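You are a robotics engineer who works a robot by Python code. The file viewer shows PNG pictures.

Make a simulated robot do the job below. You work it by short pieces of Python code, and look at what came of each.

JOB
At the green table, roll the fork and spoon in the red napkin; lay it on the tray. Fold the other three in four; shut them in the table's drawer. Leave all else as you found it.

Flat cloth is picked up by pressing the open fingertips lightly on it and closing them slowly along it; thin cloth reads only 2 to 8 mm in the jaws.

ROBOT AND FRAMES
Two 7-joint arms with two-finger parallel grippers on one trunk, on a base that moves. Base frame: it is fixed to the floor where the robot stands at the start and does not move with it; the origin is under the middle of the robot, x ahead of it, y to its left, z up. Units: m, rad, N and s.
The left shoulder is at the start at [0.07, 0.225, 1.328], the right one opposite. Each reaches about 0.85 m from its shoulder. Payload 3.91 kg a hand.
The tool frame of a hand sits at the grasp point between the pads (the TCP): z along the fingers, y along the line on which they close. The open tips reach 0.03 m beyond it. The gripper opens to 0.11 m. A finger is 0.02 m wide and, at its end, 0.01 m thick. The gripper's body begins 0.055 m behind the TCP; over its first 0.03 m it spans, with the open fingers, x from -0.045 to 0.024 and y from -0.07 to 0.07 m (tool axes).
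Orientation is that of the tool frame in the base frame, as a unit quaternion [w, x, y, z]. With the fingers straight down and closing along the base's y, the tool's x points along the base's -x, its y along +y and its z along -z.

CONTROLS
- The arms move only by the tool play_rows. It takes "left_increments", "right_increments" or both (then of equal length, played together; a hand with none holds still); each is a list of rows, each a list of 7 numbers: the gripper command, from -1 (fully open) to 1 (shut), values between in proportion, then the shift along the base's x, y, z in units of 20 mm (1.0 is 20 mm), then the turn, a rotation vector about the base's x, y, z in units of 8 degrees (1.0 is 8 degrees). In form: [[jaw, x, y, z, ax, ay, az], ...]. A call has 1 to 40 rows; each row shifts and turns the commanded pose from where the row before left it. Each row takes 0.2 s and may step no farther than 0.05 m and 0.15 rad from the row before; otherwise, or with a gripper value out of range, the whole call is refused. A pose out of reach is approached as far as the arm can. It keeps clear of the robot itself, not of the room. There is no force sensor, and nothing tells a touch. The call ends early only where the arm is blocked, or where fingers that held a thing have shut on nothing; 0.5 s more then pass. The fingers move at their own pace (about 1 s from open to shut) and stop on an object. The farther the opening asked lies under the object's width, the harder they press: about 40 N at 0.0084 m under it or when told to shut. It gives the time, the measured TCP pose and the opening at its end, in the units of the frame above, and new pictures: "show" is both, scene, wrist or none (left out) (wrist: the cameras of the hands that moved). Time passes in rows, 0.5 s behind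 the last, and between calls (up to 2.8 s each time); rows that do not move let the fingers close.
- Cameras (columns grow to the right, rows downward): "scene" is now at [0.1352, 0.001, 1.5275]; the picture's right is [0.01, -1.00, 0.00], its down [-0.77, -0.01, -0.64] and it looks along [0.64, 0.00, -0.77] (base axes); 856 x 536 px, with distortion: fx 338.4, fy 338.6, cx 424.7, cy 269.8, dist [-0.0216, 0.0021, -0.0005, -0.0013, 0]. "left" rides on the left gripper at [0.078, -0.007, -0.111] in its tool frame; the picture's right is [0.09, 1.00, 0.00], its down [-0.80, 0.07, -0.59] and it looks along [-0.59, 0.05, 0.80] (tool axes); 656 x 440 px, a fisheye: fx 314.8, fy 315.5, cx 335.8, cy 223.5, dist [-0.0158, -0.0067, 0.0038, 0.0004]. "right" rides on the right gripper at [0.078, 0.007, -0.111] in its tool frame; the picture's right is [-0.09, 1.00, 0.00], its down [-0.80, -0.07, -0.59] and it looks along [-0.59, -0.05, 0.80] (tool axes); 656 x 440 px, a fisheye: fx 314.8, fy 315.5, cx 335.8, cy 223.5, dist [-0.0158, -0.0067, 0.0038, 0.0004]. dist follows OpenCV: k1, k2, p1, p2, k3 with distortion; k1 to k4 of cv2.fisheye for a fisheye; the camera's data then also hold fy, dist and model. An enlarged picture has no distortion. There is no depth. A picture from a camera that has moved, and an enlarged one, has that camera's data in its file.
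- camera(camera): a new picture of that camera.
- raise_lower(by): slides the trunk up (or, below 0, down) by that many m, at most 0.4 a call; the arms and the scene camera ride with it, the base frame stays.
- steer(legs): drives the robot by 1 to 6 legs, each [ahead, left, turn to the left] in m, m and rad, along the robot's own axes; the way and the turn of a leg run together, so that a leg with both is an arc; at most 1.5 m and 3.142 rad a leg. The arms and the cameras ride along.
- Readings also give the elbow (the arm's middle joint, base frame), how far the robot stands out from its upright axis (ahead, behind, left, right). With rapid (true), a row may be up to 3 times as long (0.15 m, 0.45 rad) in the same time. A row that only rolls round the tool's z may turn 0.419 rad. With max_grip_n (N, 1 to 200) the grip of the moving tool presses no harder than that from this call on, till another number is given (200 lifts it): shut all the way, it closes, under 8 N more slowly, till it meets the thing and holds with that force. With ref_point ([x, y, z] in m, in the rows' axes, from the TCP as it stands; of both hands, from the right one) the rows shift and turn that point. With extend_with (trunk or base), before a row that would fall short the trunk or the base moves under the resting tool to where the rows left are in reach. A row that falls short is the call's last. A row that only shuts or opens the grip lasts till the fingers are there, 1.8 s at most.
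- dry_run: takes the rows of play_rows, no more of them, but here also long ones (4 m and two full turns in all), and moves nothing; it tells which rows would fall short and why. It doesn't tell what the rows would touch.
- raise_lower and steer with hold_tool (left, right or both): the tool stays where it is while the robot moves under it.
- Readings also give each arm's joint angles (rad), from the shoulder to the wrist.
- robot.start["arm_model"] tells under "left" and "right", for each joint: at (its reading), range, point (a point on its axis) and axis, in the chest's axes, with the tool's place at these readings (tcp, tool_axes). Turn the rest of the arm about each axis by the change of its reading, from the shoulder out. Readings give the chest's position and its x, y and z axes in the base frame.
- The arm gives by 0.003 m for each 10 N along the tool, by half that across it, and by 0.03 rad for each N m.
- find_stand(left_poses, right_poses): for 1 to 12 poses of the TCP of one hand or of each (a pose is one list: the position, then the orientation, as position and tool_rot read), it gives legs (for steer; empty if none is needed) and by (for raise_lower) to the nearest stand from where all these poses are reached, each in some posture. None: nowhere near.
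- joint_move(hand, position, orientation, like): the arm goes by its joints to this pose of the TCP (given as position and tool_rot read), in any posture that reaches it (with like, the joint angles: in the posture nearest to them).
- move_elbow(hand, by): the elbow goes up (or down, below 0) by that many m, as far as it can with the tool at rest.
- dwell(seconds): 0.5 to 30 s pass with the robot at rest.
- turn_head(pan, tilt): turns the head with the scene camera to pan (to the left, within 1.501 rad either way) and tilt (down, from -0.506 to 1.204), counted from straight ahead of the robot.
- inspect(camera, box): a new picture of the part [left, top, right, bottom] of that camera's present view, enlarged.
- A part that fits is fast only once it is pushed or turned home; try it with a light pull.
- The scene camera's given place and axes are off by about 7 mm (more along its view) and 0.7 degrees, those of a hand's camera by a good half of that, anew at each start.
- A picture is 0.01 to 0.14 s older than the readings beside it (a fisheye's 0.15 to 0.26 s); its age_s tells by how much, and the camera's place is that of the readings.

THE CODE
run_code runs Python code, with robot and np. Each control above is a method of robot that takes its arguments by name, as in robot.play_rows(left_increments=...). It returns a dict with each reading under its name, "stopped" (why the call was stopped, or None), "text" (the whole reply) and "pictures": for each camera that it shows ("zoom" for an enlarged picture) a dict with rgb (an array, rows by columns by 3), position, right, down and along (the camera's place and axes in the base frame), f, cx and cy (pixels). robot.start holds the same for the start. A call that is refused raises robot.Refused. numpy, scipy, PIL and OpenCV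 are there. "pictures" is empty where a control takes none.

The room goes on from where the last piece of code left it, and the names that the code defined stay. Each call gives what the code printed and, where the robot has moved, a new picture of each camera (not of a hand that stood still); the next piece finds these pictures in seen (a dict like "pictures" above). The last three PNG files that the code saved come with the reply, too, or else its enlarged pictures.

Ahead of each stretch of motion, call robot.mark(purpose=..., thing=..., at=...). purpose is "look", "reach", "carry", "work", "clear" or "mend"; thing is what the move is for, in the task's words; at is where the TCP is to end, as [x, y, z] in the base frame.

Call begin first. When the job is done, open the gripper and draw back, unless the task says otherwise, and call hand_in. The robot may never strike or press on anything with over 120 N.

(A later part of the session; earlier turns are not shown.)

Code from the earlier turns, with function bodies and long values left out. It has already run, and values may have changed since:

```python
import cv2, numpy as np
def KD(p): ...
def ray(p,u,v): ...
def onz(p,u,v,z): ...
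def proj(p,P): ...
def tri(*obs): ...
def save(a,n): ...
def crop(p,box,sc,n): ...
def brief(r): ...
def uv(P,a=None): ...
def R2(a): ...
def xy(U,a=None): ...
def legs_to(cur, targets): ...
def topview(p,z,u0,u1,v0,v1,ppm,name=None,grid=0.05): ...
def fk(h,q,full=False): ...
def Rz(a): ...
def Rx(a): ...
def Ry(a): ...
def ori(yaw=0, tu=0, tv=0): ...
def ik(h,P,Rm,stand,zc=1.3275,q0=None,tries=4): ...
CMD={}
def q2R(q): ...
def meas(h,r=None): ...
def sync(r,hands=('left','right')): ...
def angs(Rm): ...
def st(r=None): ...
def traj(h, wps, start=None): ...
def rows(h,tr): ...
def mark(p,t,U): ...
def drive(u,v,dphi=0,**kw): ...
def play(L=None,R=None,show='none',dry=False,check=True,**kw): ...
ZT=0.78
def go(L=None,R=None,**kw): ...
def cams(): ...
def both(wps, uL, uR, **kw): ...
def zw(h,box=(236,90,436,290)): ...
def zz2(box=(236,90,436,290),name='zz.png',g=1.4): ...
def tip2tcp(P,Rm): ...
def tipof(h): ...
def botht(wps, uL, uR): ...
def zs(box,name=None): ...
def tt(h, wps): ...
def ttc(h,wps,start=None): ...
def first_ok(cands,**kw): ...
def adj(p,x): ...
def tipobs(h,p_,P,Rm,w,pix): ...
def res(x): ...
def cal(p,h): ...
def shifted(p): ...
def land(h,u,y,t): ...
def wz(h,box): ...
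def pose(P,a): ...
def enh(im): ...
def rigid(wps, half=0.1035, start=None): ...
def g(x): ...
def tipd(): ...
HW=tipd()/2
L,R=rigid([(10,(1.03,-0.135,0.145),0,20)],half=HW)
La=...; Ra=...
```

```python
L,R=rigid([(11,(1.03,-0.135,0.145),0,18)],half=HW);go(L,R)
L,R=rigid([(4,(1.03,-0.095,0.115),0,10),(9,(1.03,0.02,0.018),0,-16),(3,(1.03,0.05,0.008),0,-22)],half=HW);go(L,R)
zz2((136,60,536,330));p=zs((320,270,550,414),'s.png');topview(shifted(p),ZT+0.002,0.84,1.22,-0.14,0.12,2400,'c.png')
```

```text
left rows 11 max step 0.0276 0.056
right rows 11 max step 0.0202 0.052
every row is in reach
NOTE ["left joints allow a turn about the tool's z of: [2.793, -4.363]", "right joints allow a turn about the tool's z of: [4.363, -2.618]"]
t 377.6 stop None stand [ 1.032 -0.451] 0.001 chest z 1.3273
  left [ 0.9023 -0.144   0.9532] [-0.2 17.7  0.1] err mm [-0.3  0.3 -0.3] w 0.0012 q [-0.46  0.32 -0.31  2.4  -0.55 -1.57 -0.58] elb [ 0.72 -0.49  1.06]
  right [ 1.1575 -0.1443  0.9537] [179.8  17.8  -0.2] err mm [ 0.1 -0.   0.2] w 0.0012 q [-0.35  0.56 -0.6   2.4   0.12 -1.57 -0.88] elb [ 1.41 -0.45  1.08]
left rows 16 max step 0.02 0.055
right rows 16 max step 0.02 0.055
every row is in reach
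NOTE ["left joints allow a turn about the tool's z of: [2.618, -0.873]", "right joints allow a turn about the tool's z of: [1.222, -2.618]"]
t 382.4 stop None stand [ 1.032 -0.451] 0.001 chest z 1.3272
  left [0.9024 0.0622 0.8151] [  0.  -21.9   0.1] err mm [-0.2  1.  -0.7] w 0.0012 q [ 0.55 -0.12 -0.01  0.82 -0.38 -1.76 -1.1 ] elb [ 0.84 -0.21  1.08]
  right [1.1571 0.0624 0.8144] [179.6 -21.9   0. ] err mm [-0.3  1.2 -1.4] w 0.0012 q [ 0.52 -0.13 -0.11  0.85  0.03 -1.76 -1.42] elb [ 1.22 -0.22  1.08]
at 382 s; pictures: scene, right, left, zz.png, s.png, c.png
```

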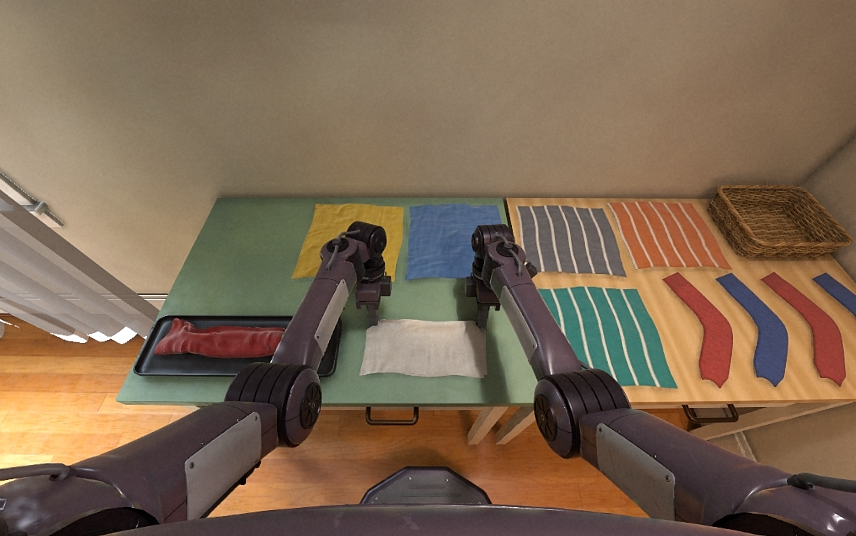

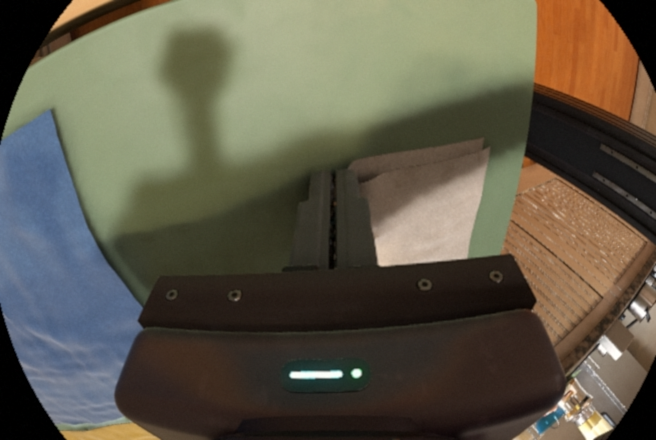

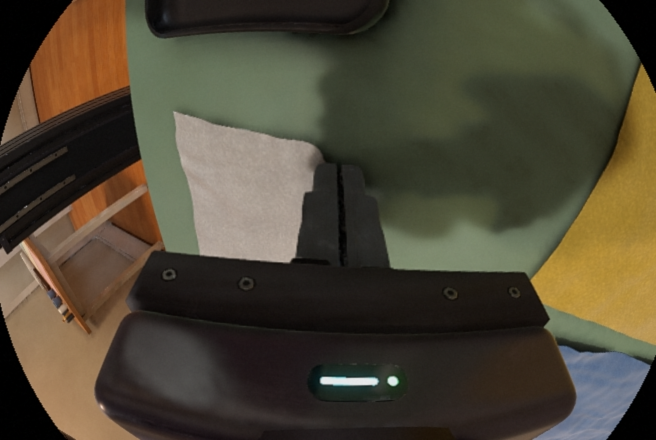

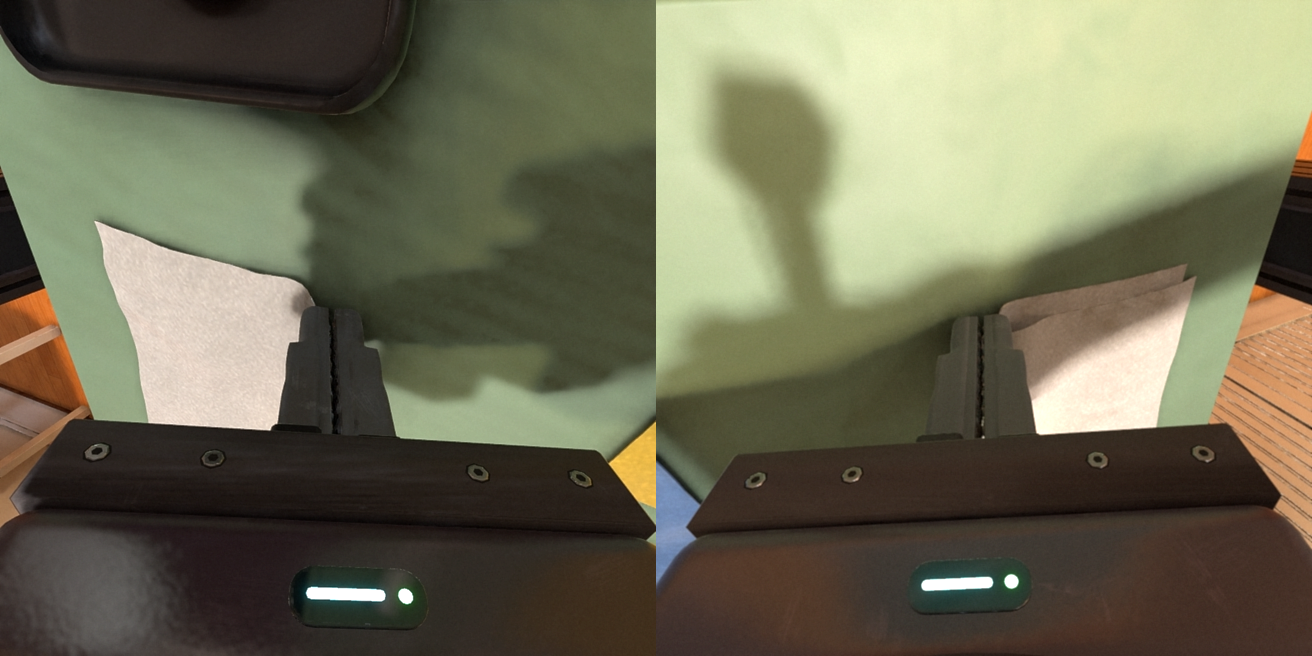

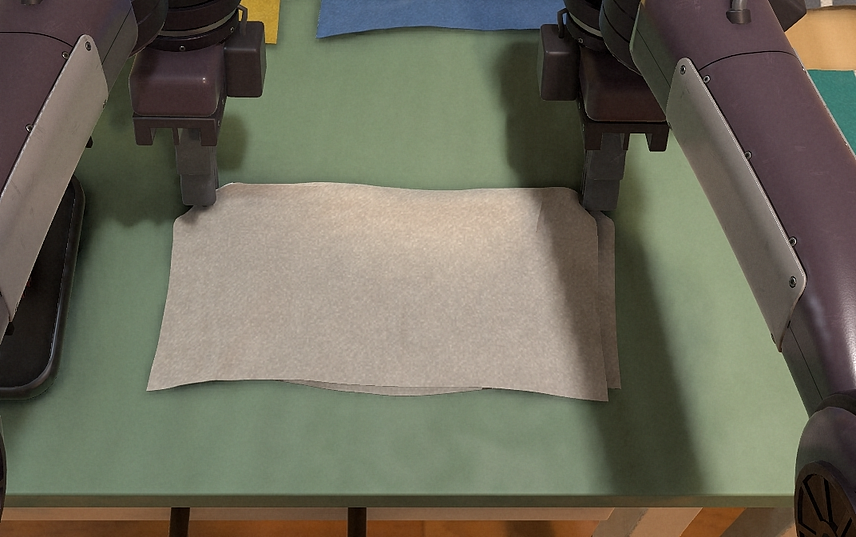

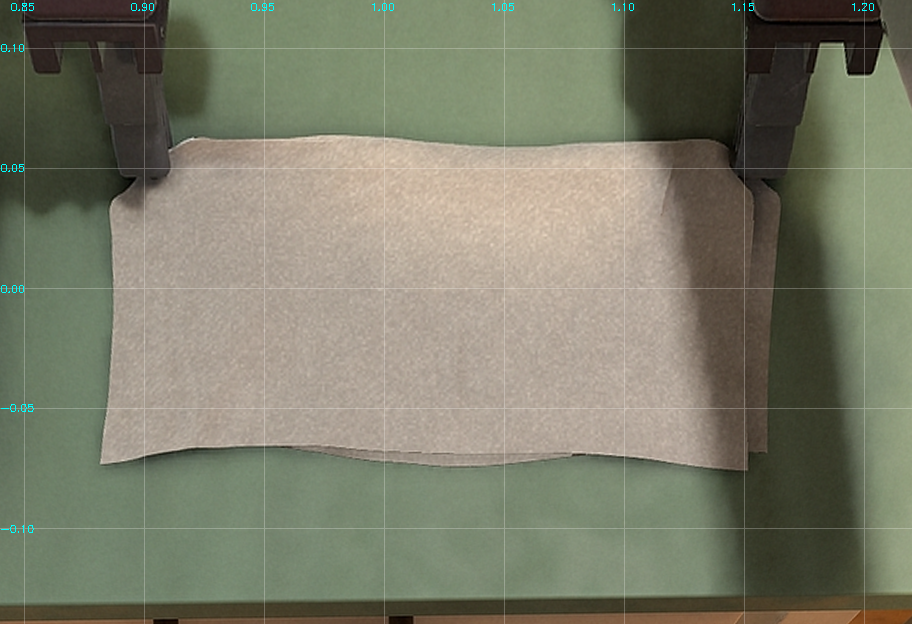

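```python
mark('clear','white napkin',(0.903,0.09,0.87))
L=tt('left',[(1,None,None,0.014),(2,(0.901,0.060,0.018),(0,-19),0.014),(4,(0.901,0.085,0.06),(0,-2),0.0275)])
R=tt('right',[(1,None,None,0.014),(2,(1.159,0.060,0.018),(180,-19),0.014),(4,(1.159,0.085,0.06),(180,-2),0.0275)])
go(L,R)
p=zs((320,270,550,414),'s.png');topview(shifted(p),ZT+0.002,0.84,1.22,-0.14,0.12,2400,'c.png')
pleg=shifted(zs((440,390,560,465),'leg.png'))
```

```text
left rows 7 max step 0.0143 0.074
right rows 7 max step 0.0143 0.074
every row is in reach
NOTE ["left joints allow a turn about the tool's z of: [2.793, -0.873]", "right joints allow a turn about the tool's z of: [1.222, -2.967]"]
t 385.2 stop None stand [ 1.032 -0.451] 0.001 chest z 1.3273
  left [0.9009 0.086  0.8695] [ 0.1 -2.3  0.2] err mm [-0.1 -0.1 -0.5] w 0.0272 q [ 0.36 -0.08 -0.08  1.28 -0.44 -1.69 -1.03] elb [ 0.83 -0.26  1.06]
  right [1.1588 0.0867 0.8696] [179.7  -2.1   0.1] err mm [-0.2  0.7 -0.4] w 0.0272 q [ 0.34 -0.07 -0.19  1.31  0.02 -1.68 -1.38] elb [ 1.23 -0.26  1.05]
at 385 s; pictures: scene, right, left, s.png, c.png, leg.png
```

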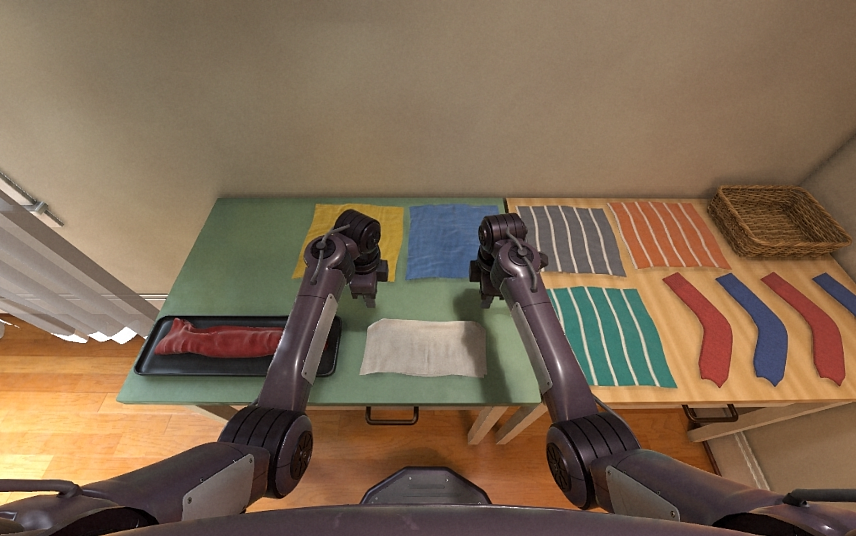

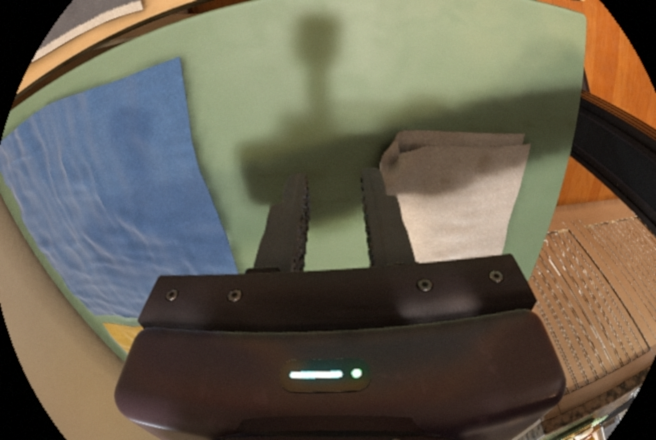

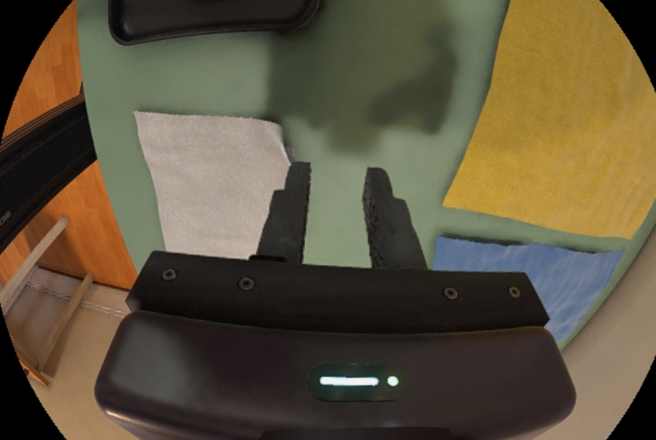

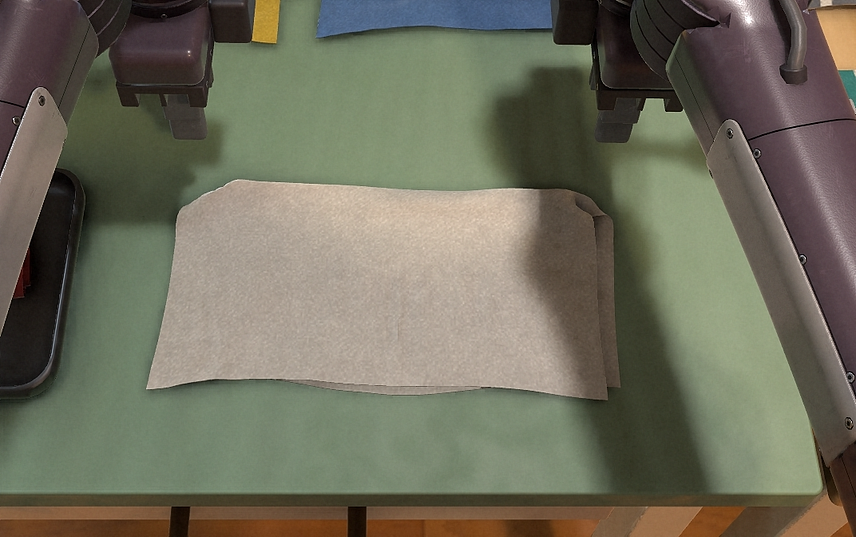

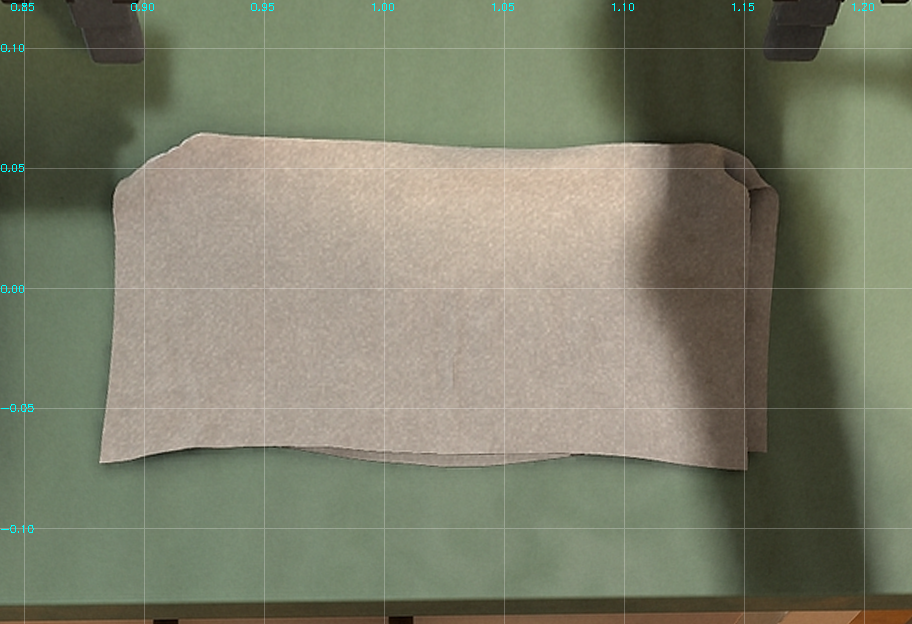

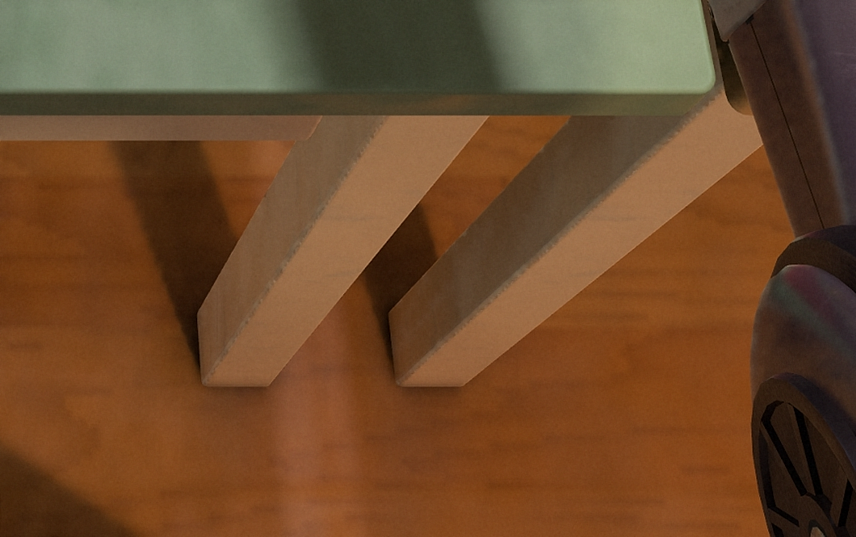

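```python
print('leg corner',uv(onz(pleg,202,385,0)))
mark('reach','blue napkin: middles of its side edges',(0.985,0.315,0.809))
r=drive(0.925,-0.255,-0.27)
p=zs((290,230,550,393),'s.png');topview(shifted(p),ZT,0.93,1.29,0.12,0.50,2000,'c.png')
```

```text
leg corner [ 1.1968 -0.0953  0.    ]
t 387.6 stop None stand [ 0.926 -0.257] -0.266 chest z 1.3272
  left [0.9416 0.2967 0.8698] [-15.5  -2.    0.4] err mm [0. 0. 0.] w 0.0272 q [ 0.36 -0.09 -0.07  1.28 -0.44 -1.69 -1.03] elb [ 0.79 -0.02  1.05]
  right [1.1905 0.2283 0.8695] [164.3  -2.    0.6] err mm [0. 0. 0.] w 0.0272 q [ 0.34 -0.08 -0.19  1.31  0.02 -1.68 -1.38] elb [ 1.17 -0.13  1.05]
at 388 s; pictures: scene, right, left, s.png, c.png
```

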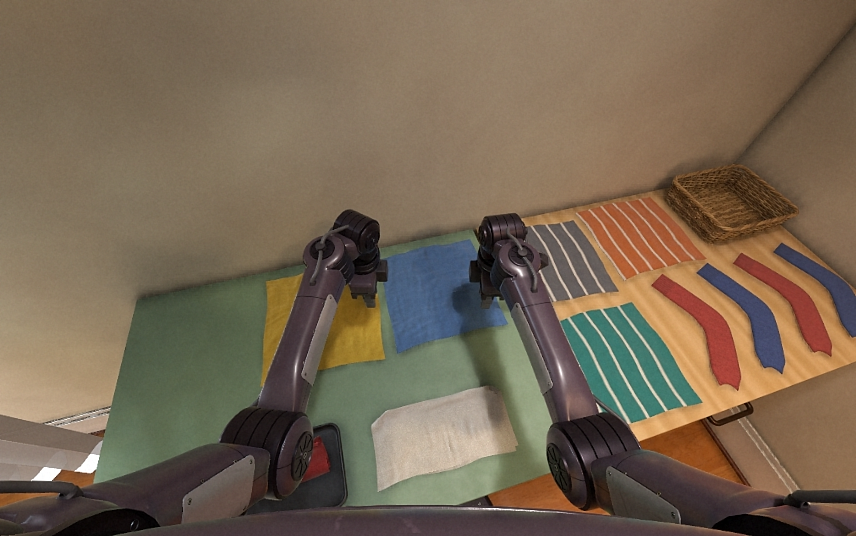

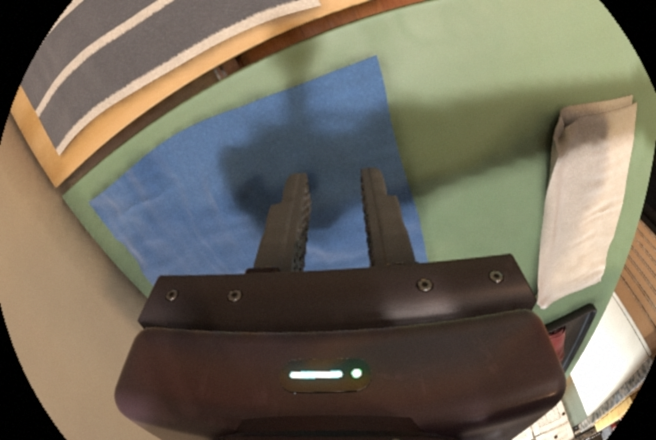

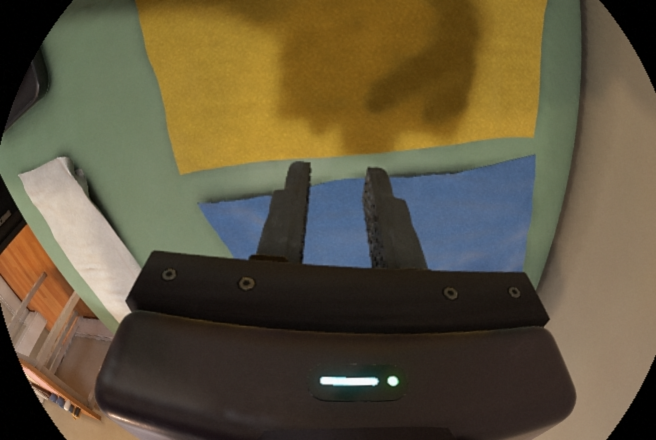

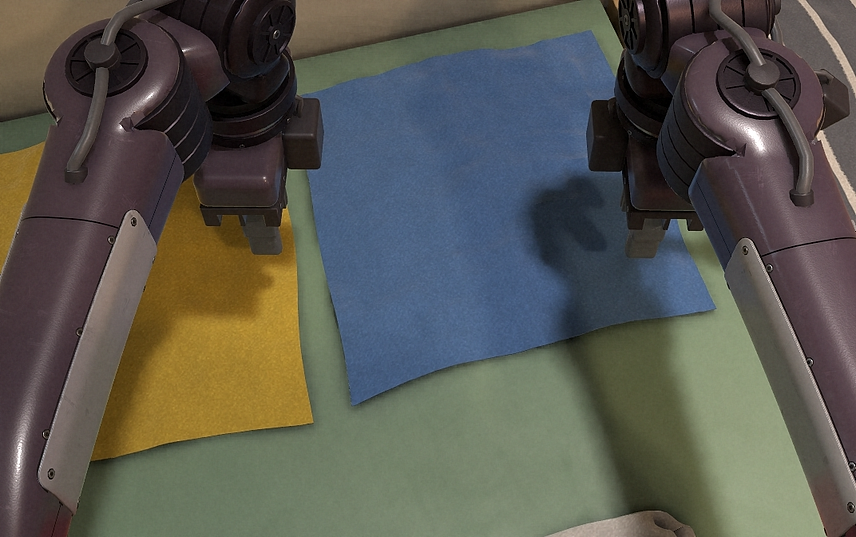

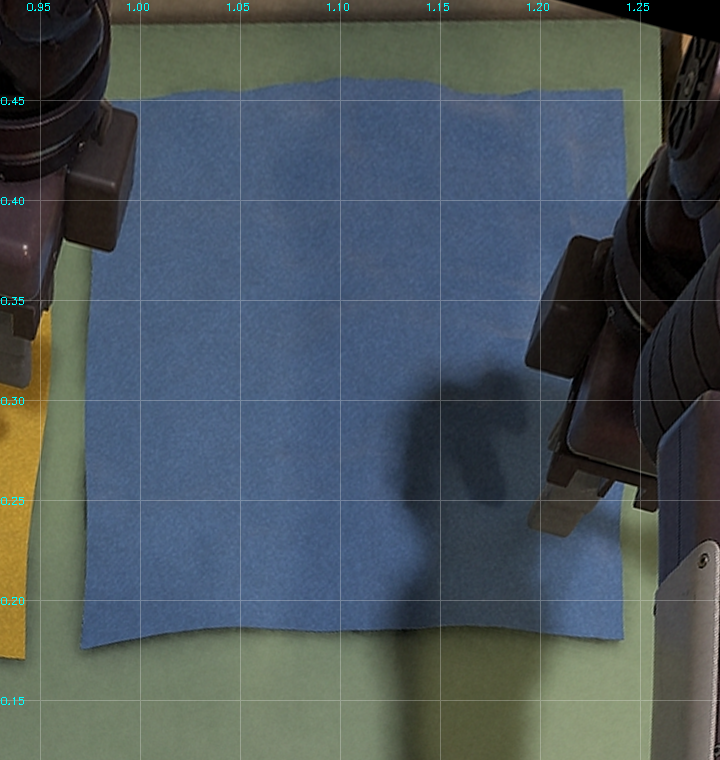

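```python
L=tt('left',[(6,(0.985,0.315,0.035),(0,0),0.0275)])
R=tt('right',[(6,(1.231,0.320,0.035),(180,0),0.0275)])
go(L,R)
def edges(u0,u1):
    pl=wz('left',(106,0,566,300));pr=wz('right',(106,0,566,300))
    a=topview(pl,ZT+0.001,u0-0.03,u0+0.11,0.15,0.48,3000,None,0.02);b=topview(pr,ZT+0.001,u1-0.11,u1+0.03,0.15,0.48,3000,None,0.02)
    save(np.clip(np.hstack([a,b]).astype(float)*1.3,0,255),'a.png')
edges(0.97,1.245)
```

```text
left rows 6 max step 0.0089 0.045
right rows 6 max step 0.0172 0.046
every row is in reach
NOTE ["left joints allow a turn about the tool's z of: [4.363, -1.571]", "right joints allow a turn about the tool's z of: [5.411, -2.094]"]
t 390.0 stop None stand [ 0.926 -0.257] -0.266 chest z 1.3272
  left [0.985  0.3154 0.8456] [-0.2  0.1  0.1] err mm [0.  0.4 0.6] w 0.0272 q [ 0.46 -0.09 -0.21  1.07 -0.26 -1.54 -0.82] elb [0.8  0.01 1.07]
  right [1.2308 0.3196 0.8449] [179.8   0.    0.2] err mm [-0.2 -0.4 -0.1] w 0.0272 q [ 0.74 -0.08 -0.12  0.64 -0.13 -1.39 -1.57] elb [ 1.19 -0.03  1.12]
at 390 s; pictures: scene, right, left, a.png
```

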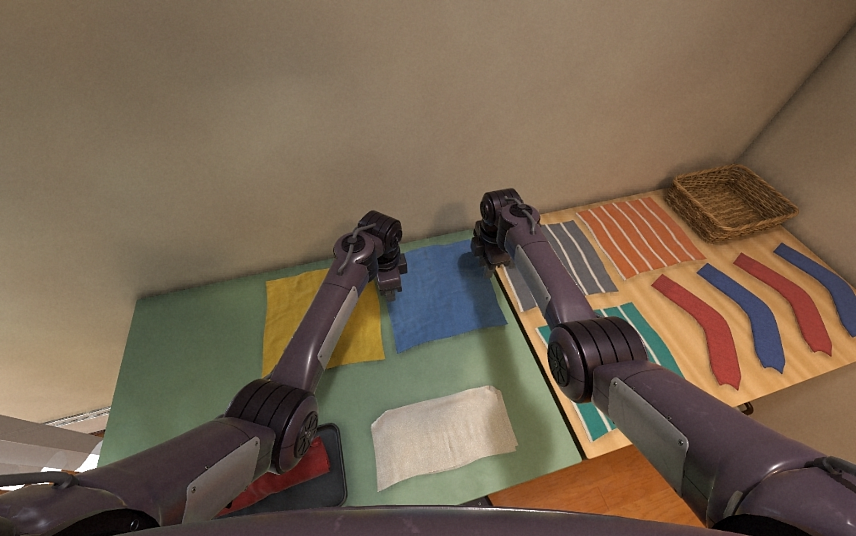

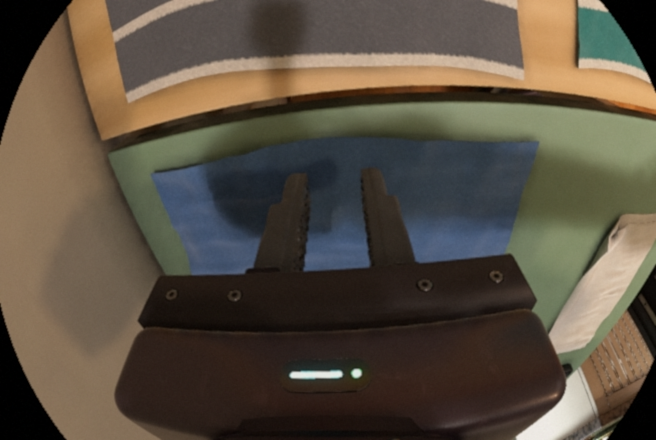

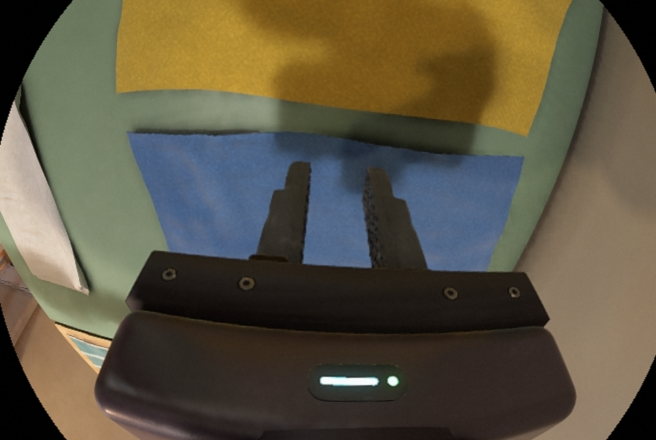

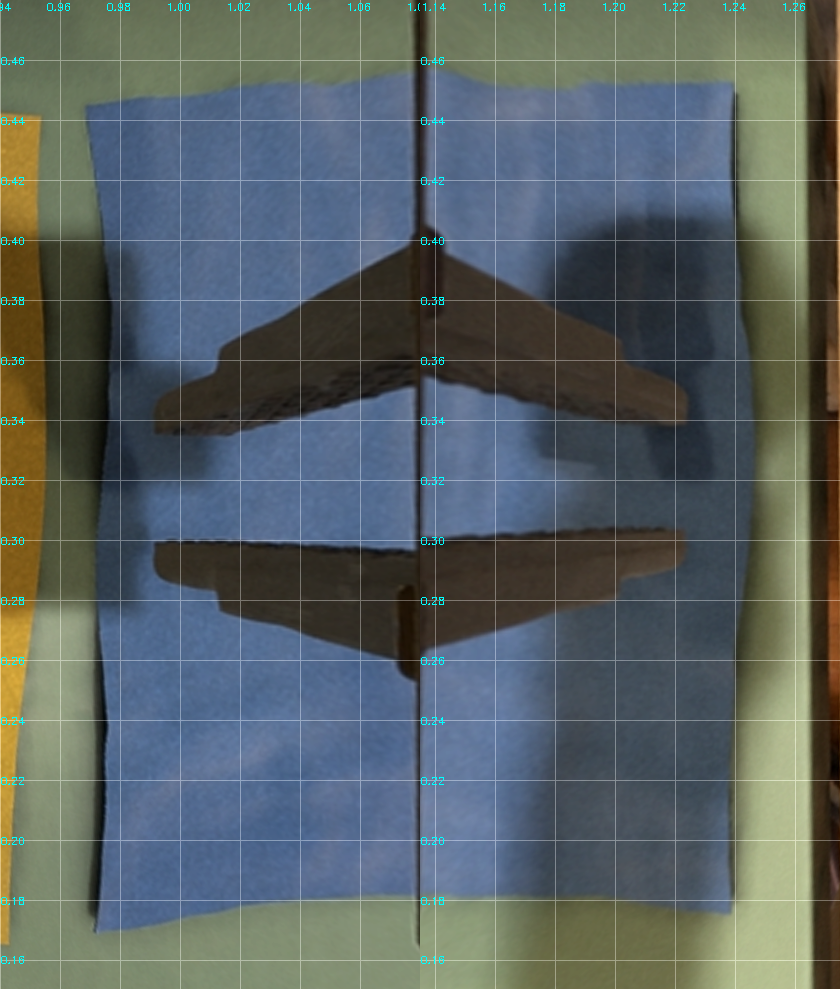

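```python
def pinch2(PL,PR,h=-0.001):
    L=tt('left',[(3,(*PL,0.008),(0,0),0.0275),(2,(*PL,h),None,0.0275),(1,None,None,None),(6,None,None,0.0),(2,None,None,0.0)])
    R=tt('right',[(3,(*PR,0.008),(180,0),0.0275),(2,(*PR,h),None,0.0275),(1,None,None,None),(6,None,None,0.0),(2,None,None,0.0)])
    return go(L,R,max_grip_n=40)
pinch2((0.986,0.3095),(1.234,0.3165))
zz2();p=zs((320,210,580,373),'s.png')
HW=tipd()/2+0.002
La,Ra=rigid([(3,(1.11,0.313,0.02),1.6,0),(6,(1.11,0.313,0.115),1.6,3),(3,(1.11,0.285,0.15),1.6,10),(9,(1.11,0.08,0.145),0,18),(4,(1.11,0.115,0.115),0,10),(9,(1.11,0.225,0.018),0,-16),(3,(1.11,0.25,0.008),0,-20)],half=HW)
d=play(La,Ra,dry=True)
```

```text
left rows 14 max step 0.0112 0.0
right rows 14 max step 0.0111 0.0
every row is in reach
NOTE ["left joints allow a turn about the tool's z of: [4.363, -1.047]", "right joints allow a turn about the tool's z of: [5.061, -1.745]"]
t 395.6 stop None stand [ 0.926 -0.257] -0.266 chest z 1.3273
  left [0.9869 0.3099 0.8112] [-0.2 -0.1 -0.1] err mm [0.9 0.4 2.2] w 0.0 q [ 0.47 -0.09 -0.24  0.96 -0.24 -1.43 -0.82] elb [0.8  0.01 1.07]
  right [1.2341 0.318  0.8111] [-179.9    0.3   -0.1] err mm [0.1 1.5 2.1] w 0.0012 q [ 0.83 -0.08 -0.13  0.41 -0.12 -1.23 -1.58] elb [ 1.2  -0.02  1.14]
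left rows 37 max step 0.0311 0.058
right rows 37 max step 0.0322 0.058
right hand would fall short: row 37 (row 37: the arm is stretched; short by 0.003 m and 0.0 rad; the last pose is in reach with the trunk moved by -0.15 m; with extend_with the robot looks for a place from which the rows are in reach)
at 396 s; pictures: scene, right, left, zz.png, s.png
```

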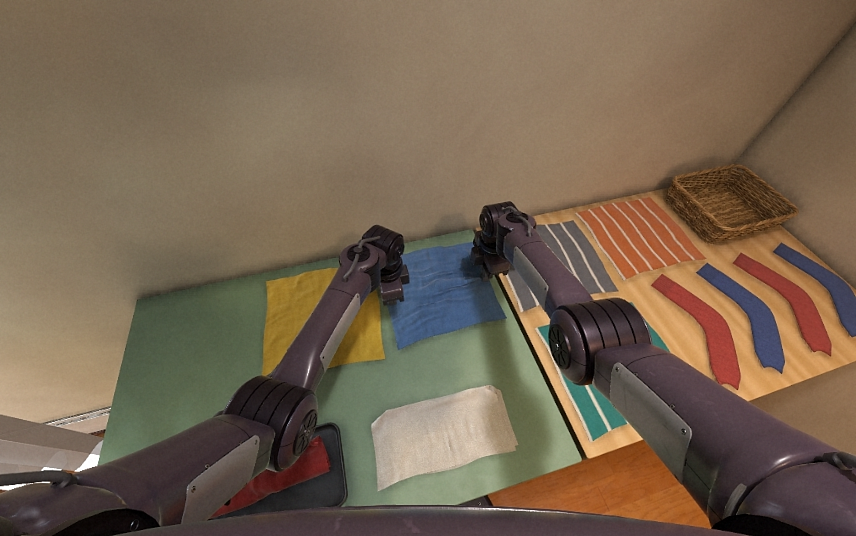

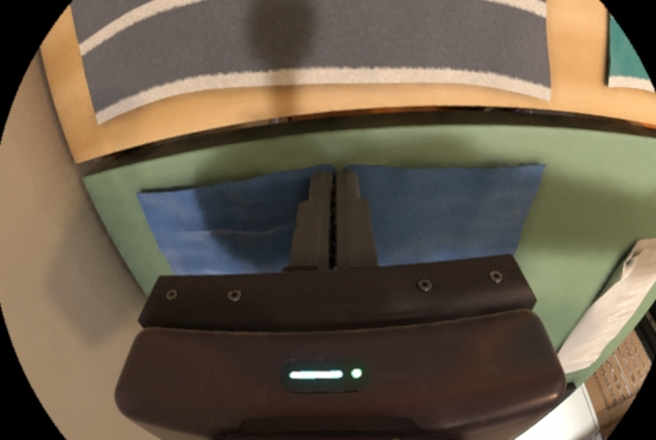

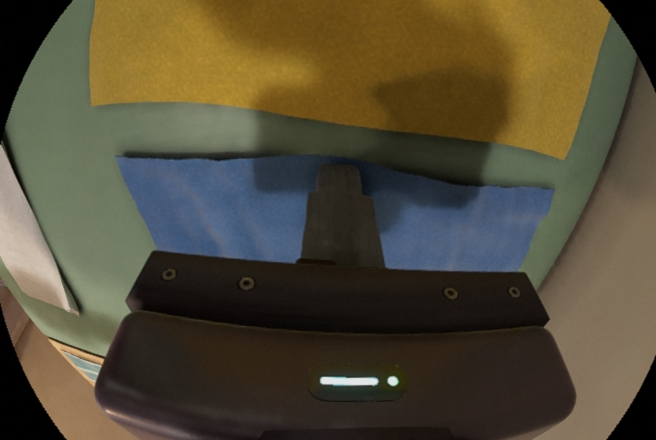

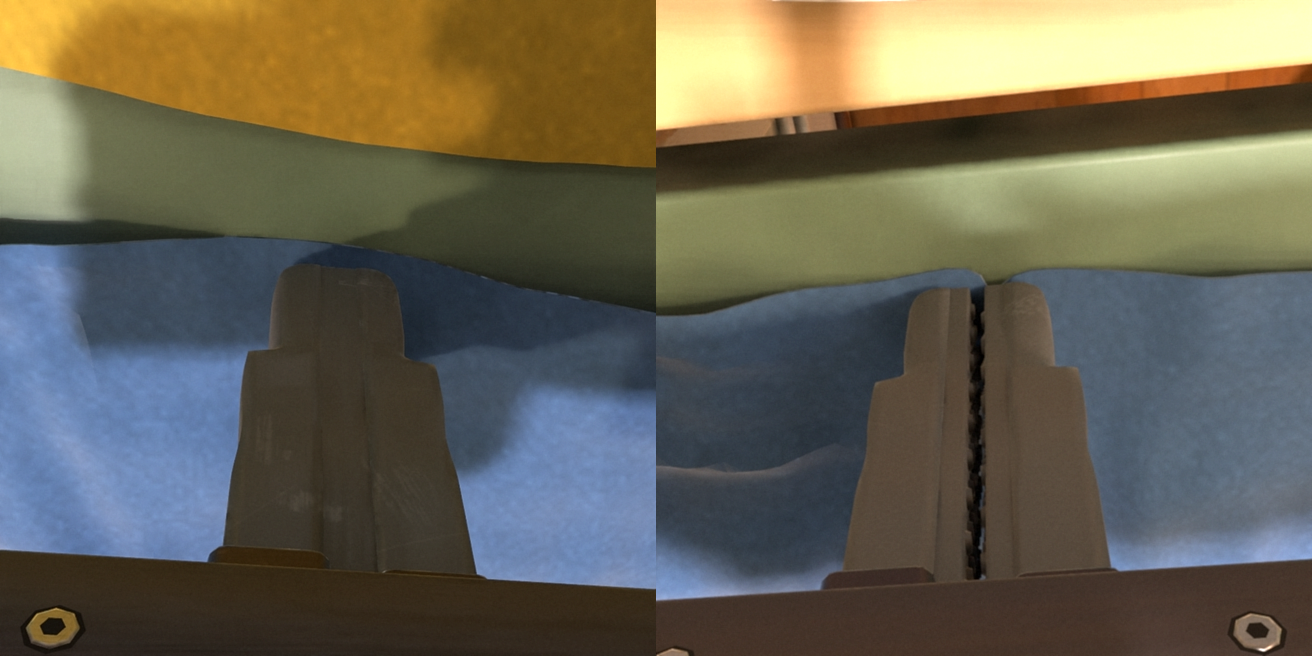

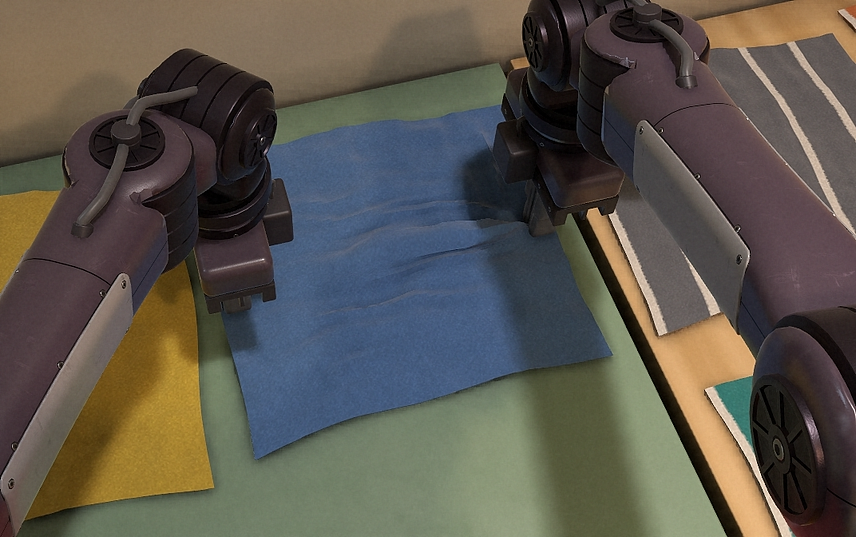

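```python
edges(0.97,1.245)
```

```text
at 396 s; pictures: a.png
```

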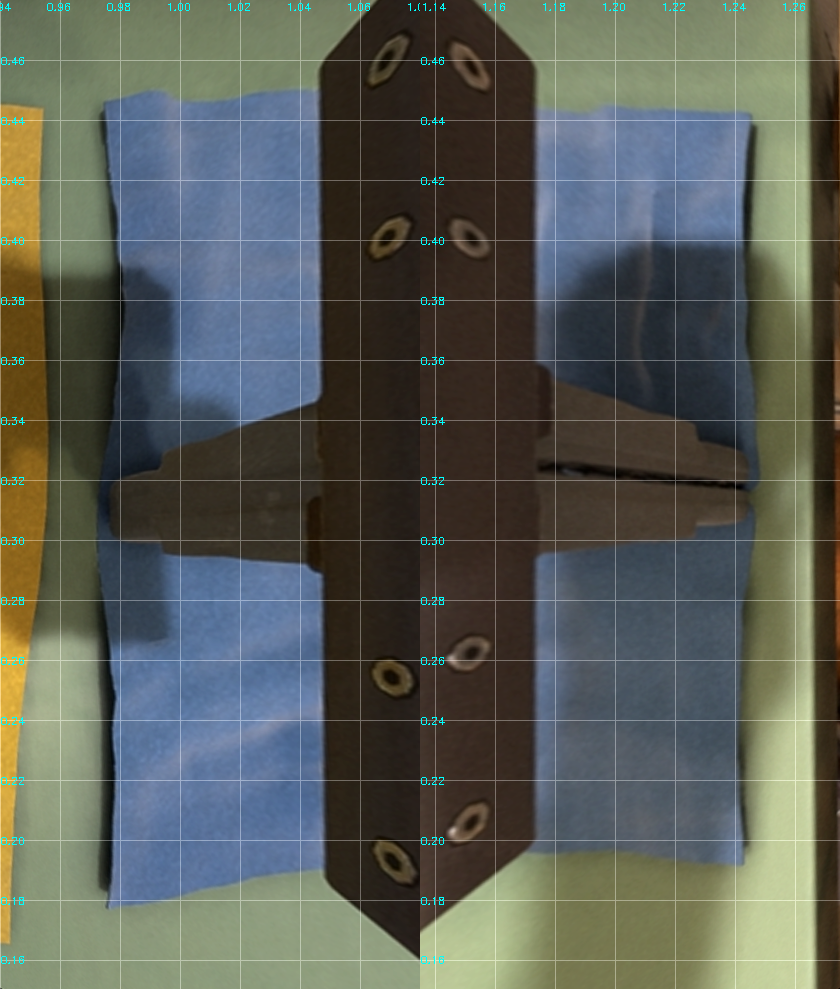

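```python
mark('mend','blue napkin: left pinch took nothing',(0.987,0.314,0.808))
L=tt('left',[(2,(0.986,0.311,0.009),(0,0),0.0),(1,None,None,0.034),(1,(0.987,0.314,0.007),None,0.034),(2,(0.987,0.314,-0.0018),None,0.034),(1,None,None,None),(8,None,None,0.0),(2,None,None,0.0)])
go(L,None,max_grip_n=40)
zz2();p=zs((320,210,580,373),'s.png')
```

```text
left rows 17 max step 0.0072 0.0
every row is in reach
NOTE ["left joints allow a turn about the tool's z of: [4.363, -1.047]"]
t 406.9 stop None stand [ 0.926 -0.257] -0.266 chest z 1.3273
  left [0.9881 0.3148 0.8112] [-0.1 -0.   0. ] err mm [1.1 0.8 3. ] w 0.0022 q [ 0.5  -0.09 -0.24  0.93 -0.24 -1.42 -0.82] elb [0.8  0.01 1.07]
  right [1.2342 0.3179 0.8111] [-179.9    0.3   -0.1] err mm [0.2 1.4 2.1] w 0.0012 q [ 0.83 -0.08 -0.13  0.41 -0.12 -1.23 -1.58] elb [ 1.2  -0.02  1.14]
at 407 s; pictures: scene, left, zz.png, s.png
```

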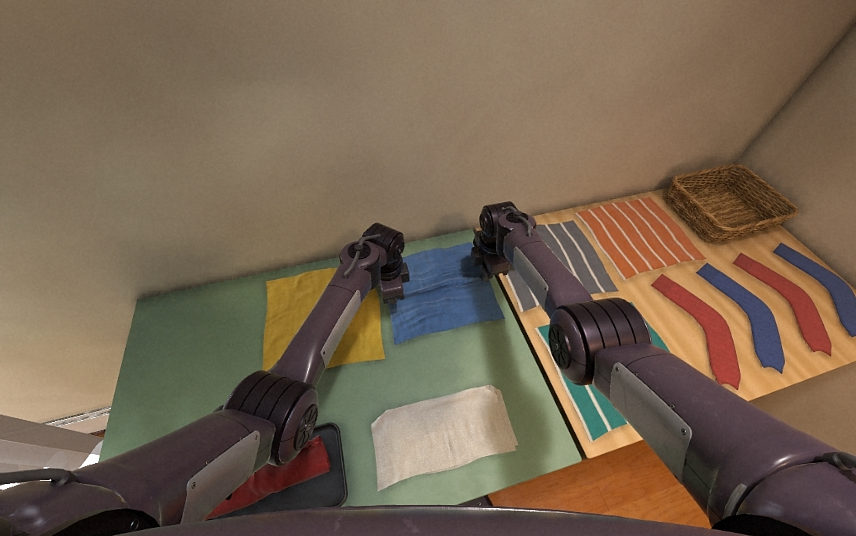

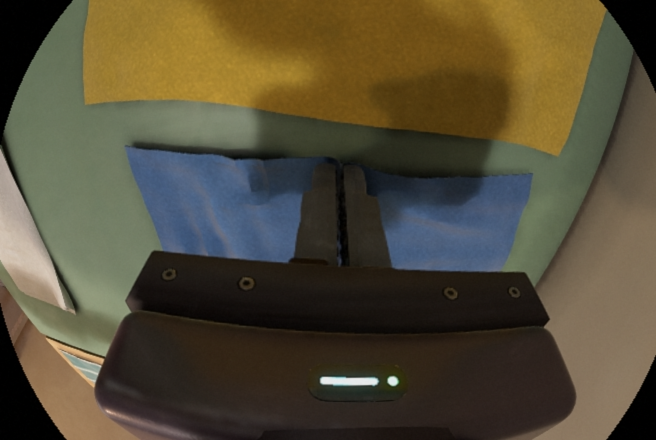

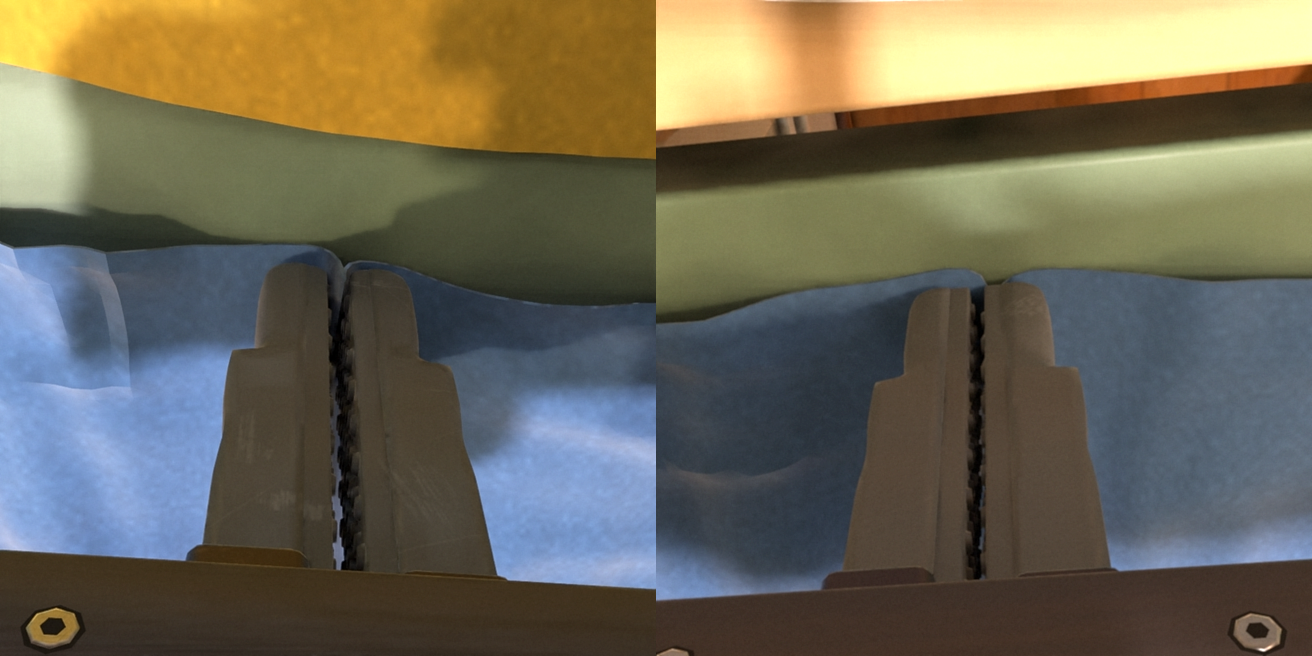

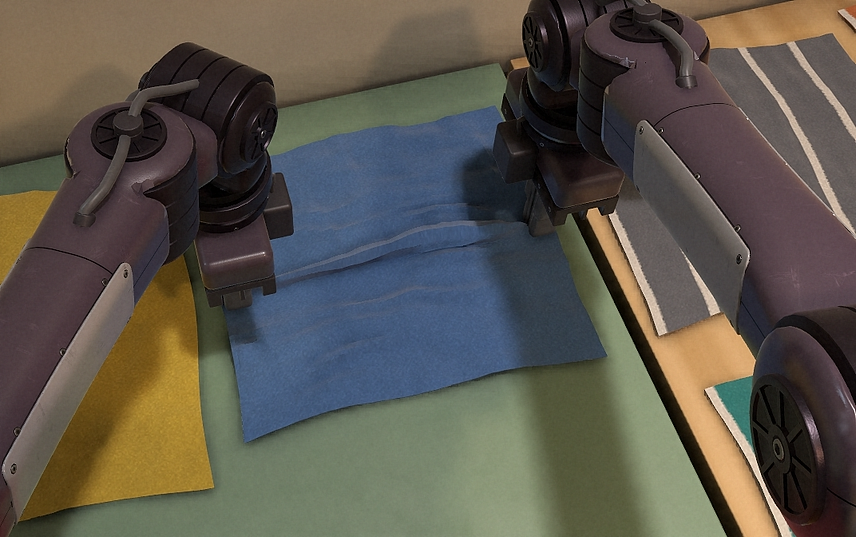

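```python
mark('work','blue napkin: fold in half',(0.985,0.245,0.812))
HW=tipd()/2+0.0018
L,R=rigid([(3,(1.1105,0.3153,0.02),0.6,0),(6,(1.1105,0.3153,0.115),0.6,3),(3,(1.11,0.29,0.15),0.6,10),(10,(1.11,0.075,0.145),0,18)],half=HW)
go(L,R)
zz2((136,60,536,330));p=zs((320,260,580,423),'s.png')
La,Ra=rigid([(4,(1.11,0.112,0.115),0,10),(9,(1.11,0.222,0.018),0,-14),(3,(1.11,0.247,0.008),0,-17)],half=HW)
d=play(La,Ra,dry=True)
```

```text
left rows 22 max step 0.0304 0.05
right rows 22 max step 0.0309 0.05
every row is in reach
NOTE ["left joints allow a turn about the tool's z of: [3.491, -0.698]", "right joints allow a turn about the tool's z of: [5.585, -0.175]"]
t 413.6 stop None stand [ 0.926 -0.257] -0.266 chest z 1.3291
  left [0.986  0.0646 0.9548] [ 0.1 18.  -0.2] err mm [ 1.3 -1.1  1.3] w 0.0022 q [ 1.67  0.05 -2.1   2.08 -1.27 -0.4   2.29] elb [0.81 0.16 1.35]
  right [1.2358 0.0636 0.9549] [-179.9   18.     0.3] err mm [ 0.5 -2.1  1.4] w 0.0012 q [-0.34 -0.14  0.05  2.24  0.04 -1.6  -1.99] elb [ 1.1  -0.32  1.04]
left rows 16 max step 0.0197 0.055
right rows 16 max step 0.0197 0.055
every row is in reach
at 416 s; pictures: scene, right, left, zz.png, s.png
```

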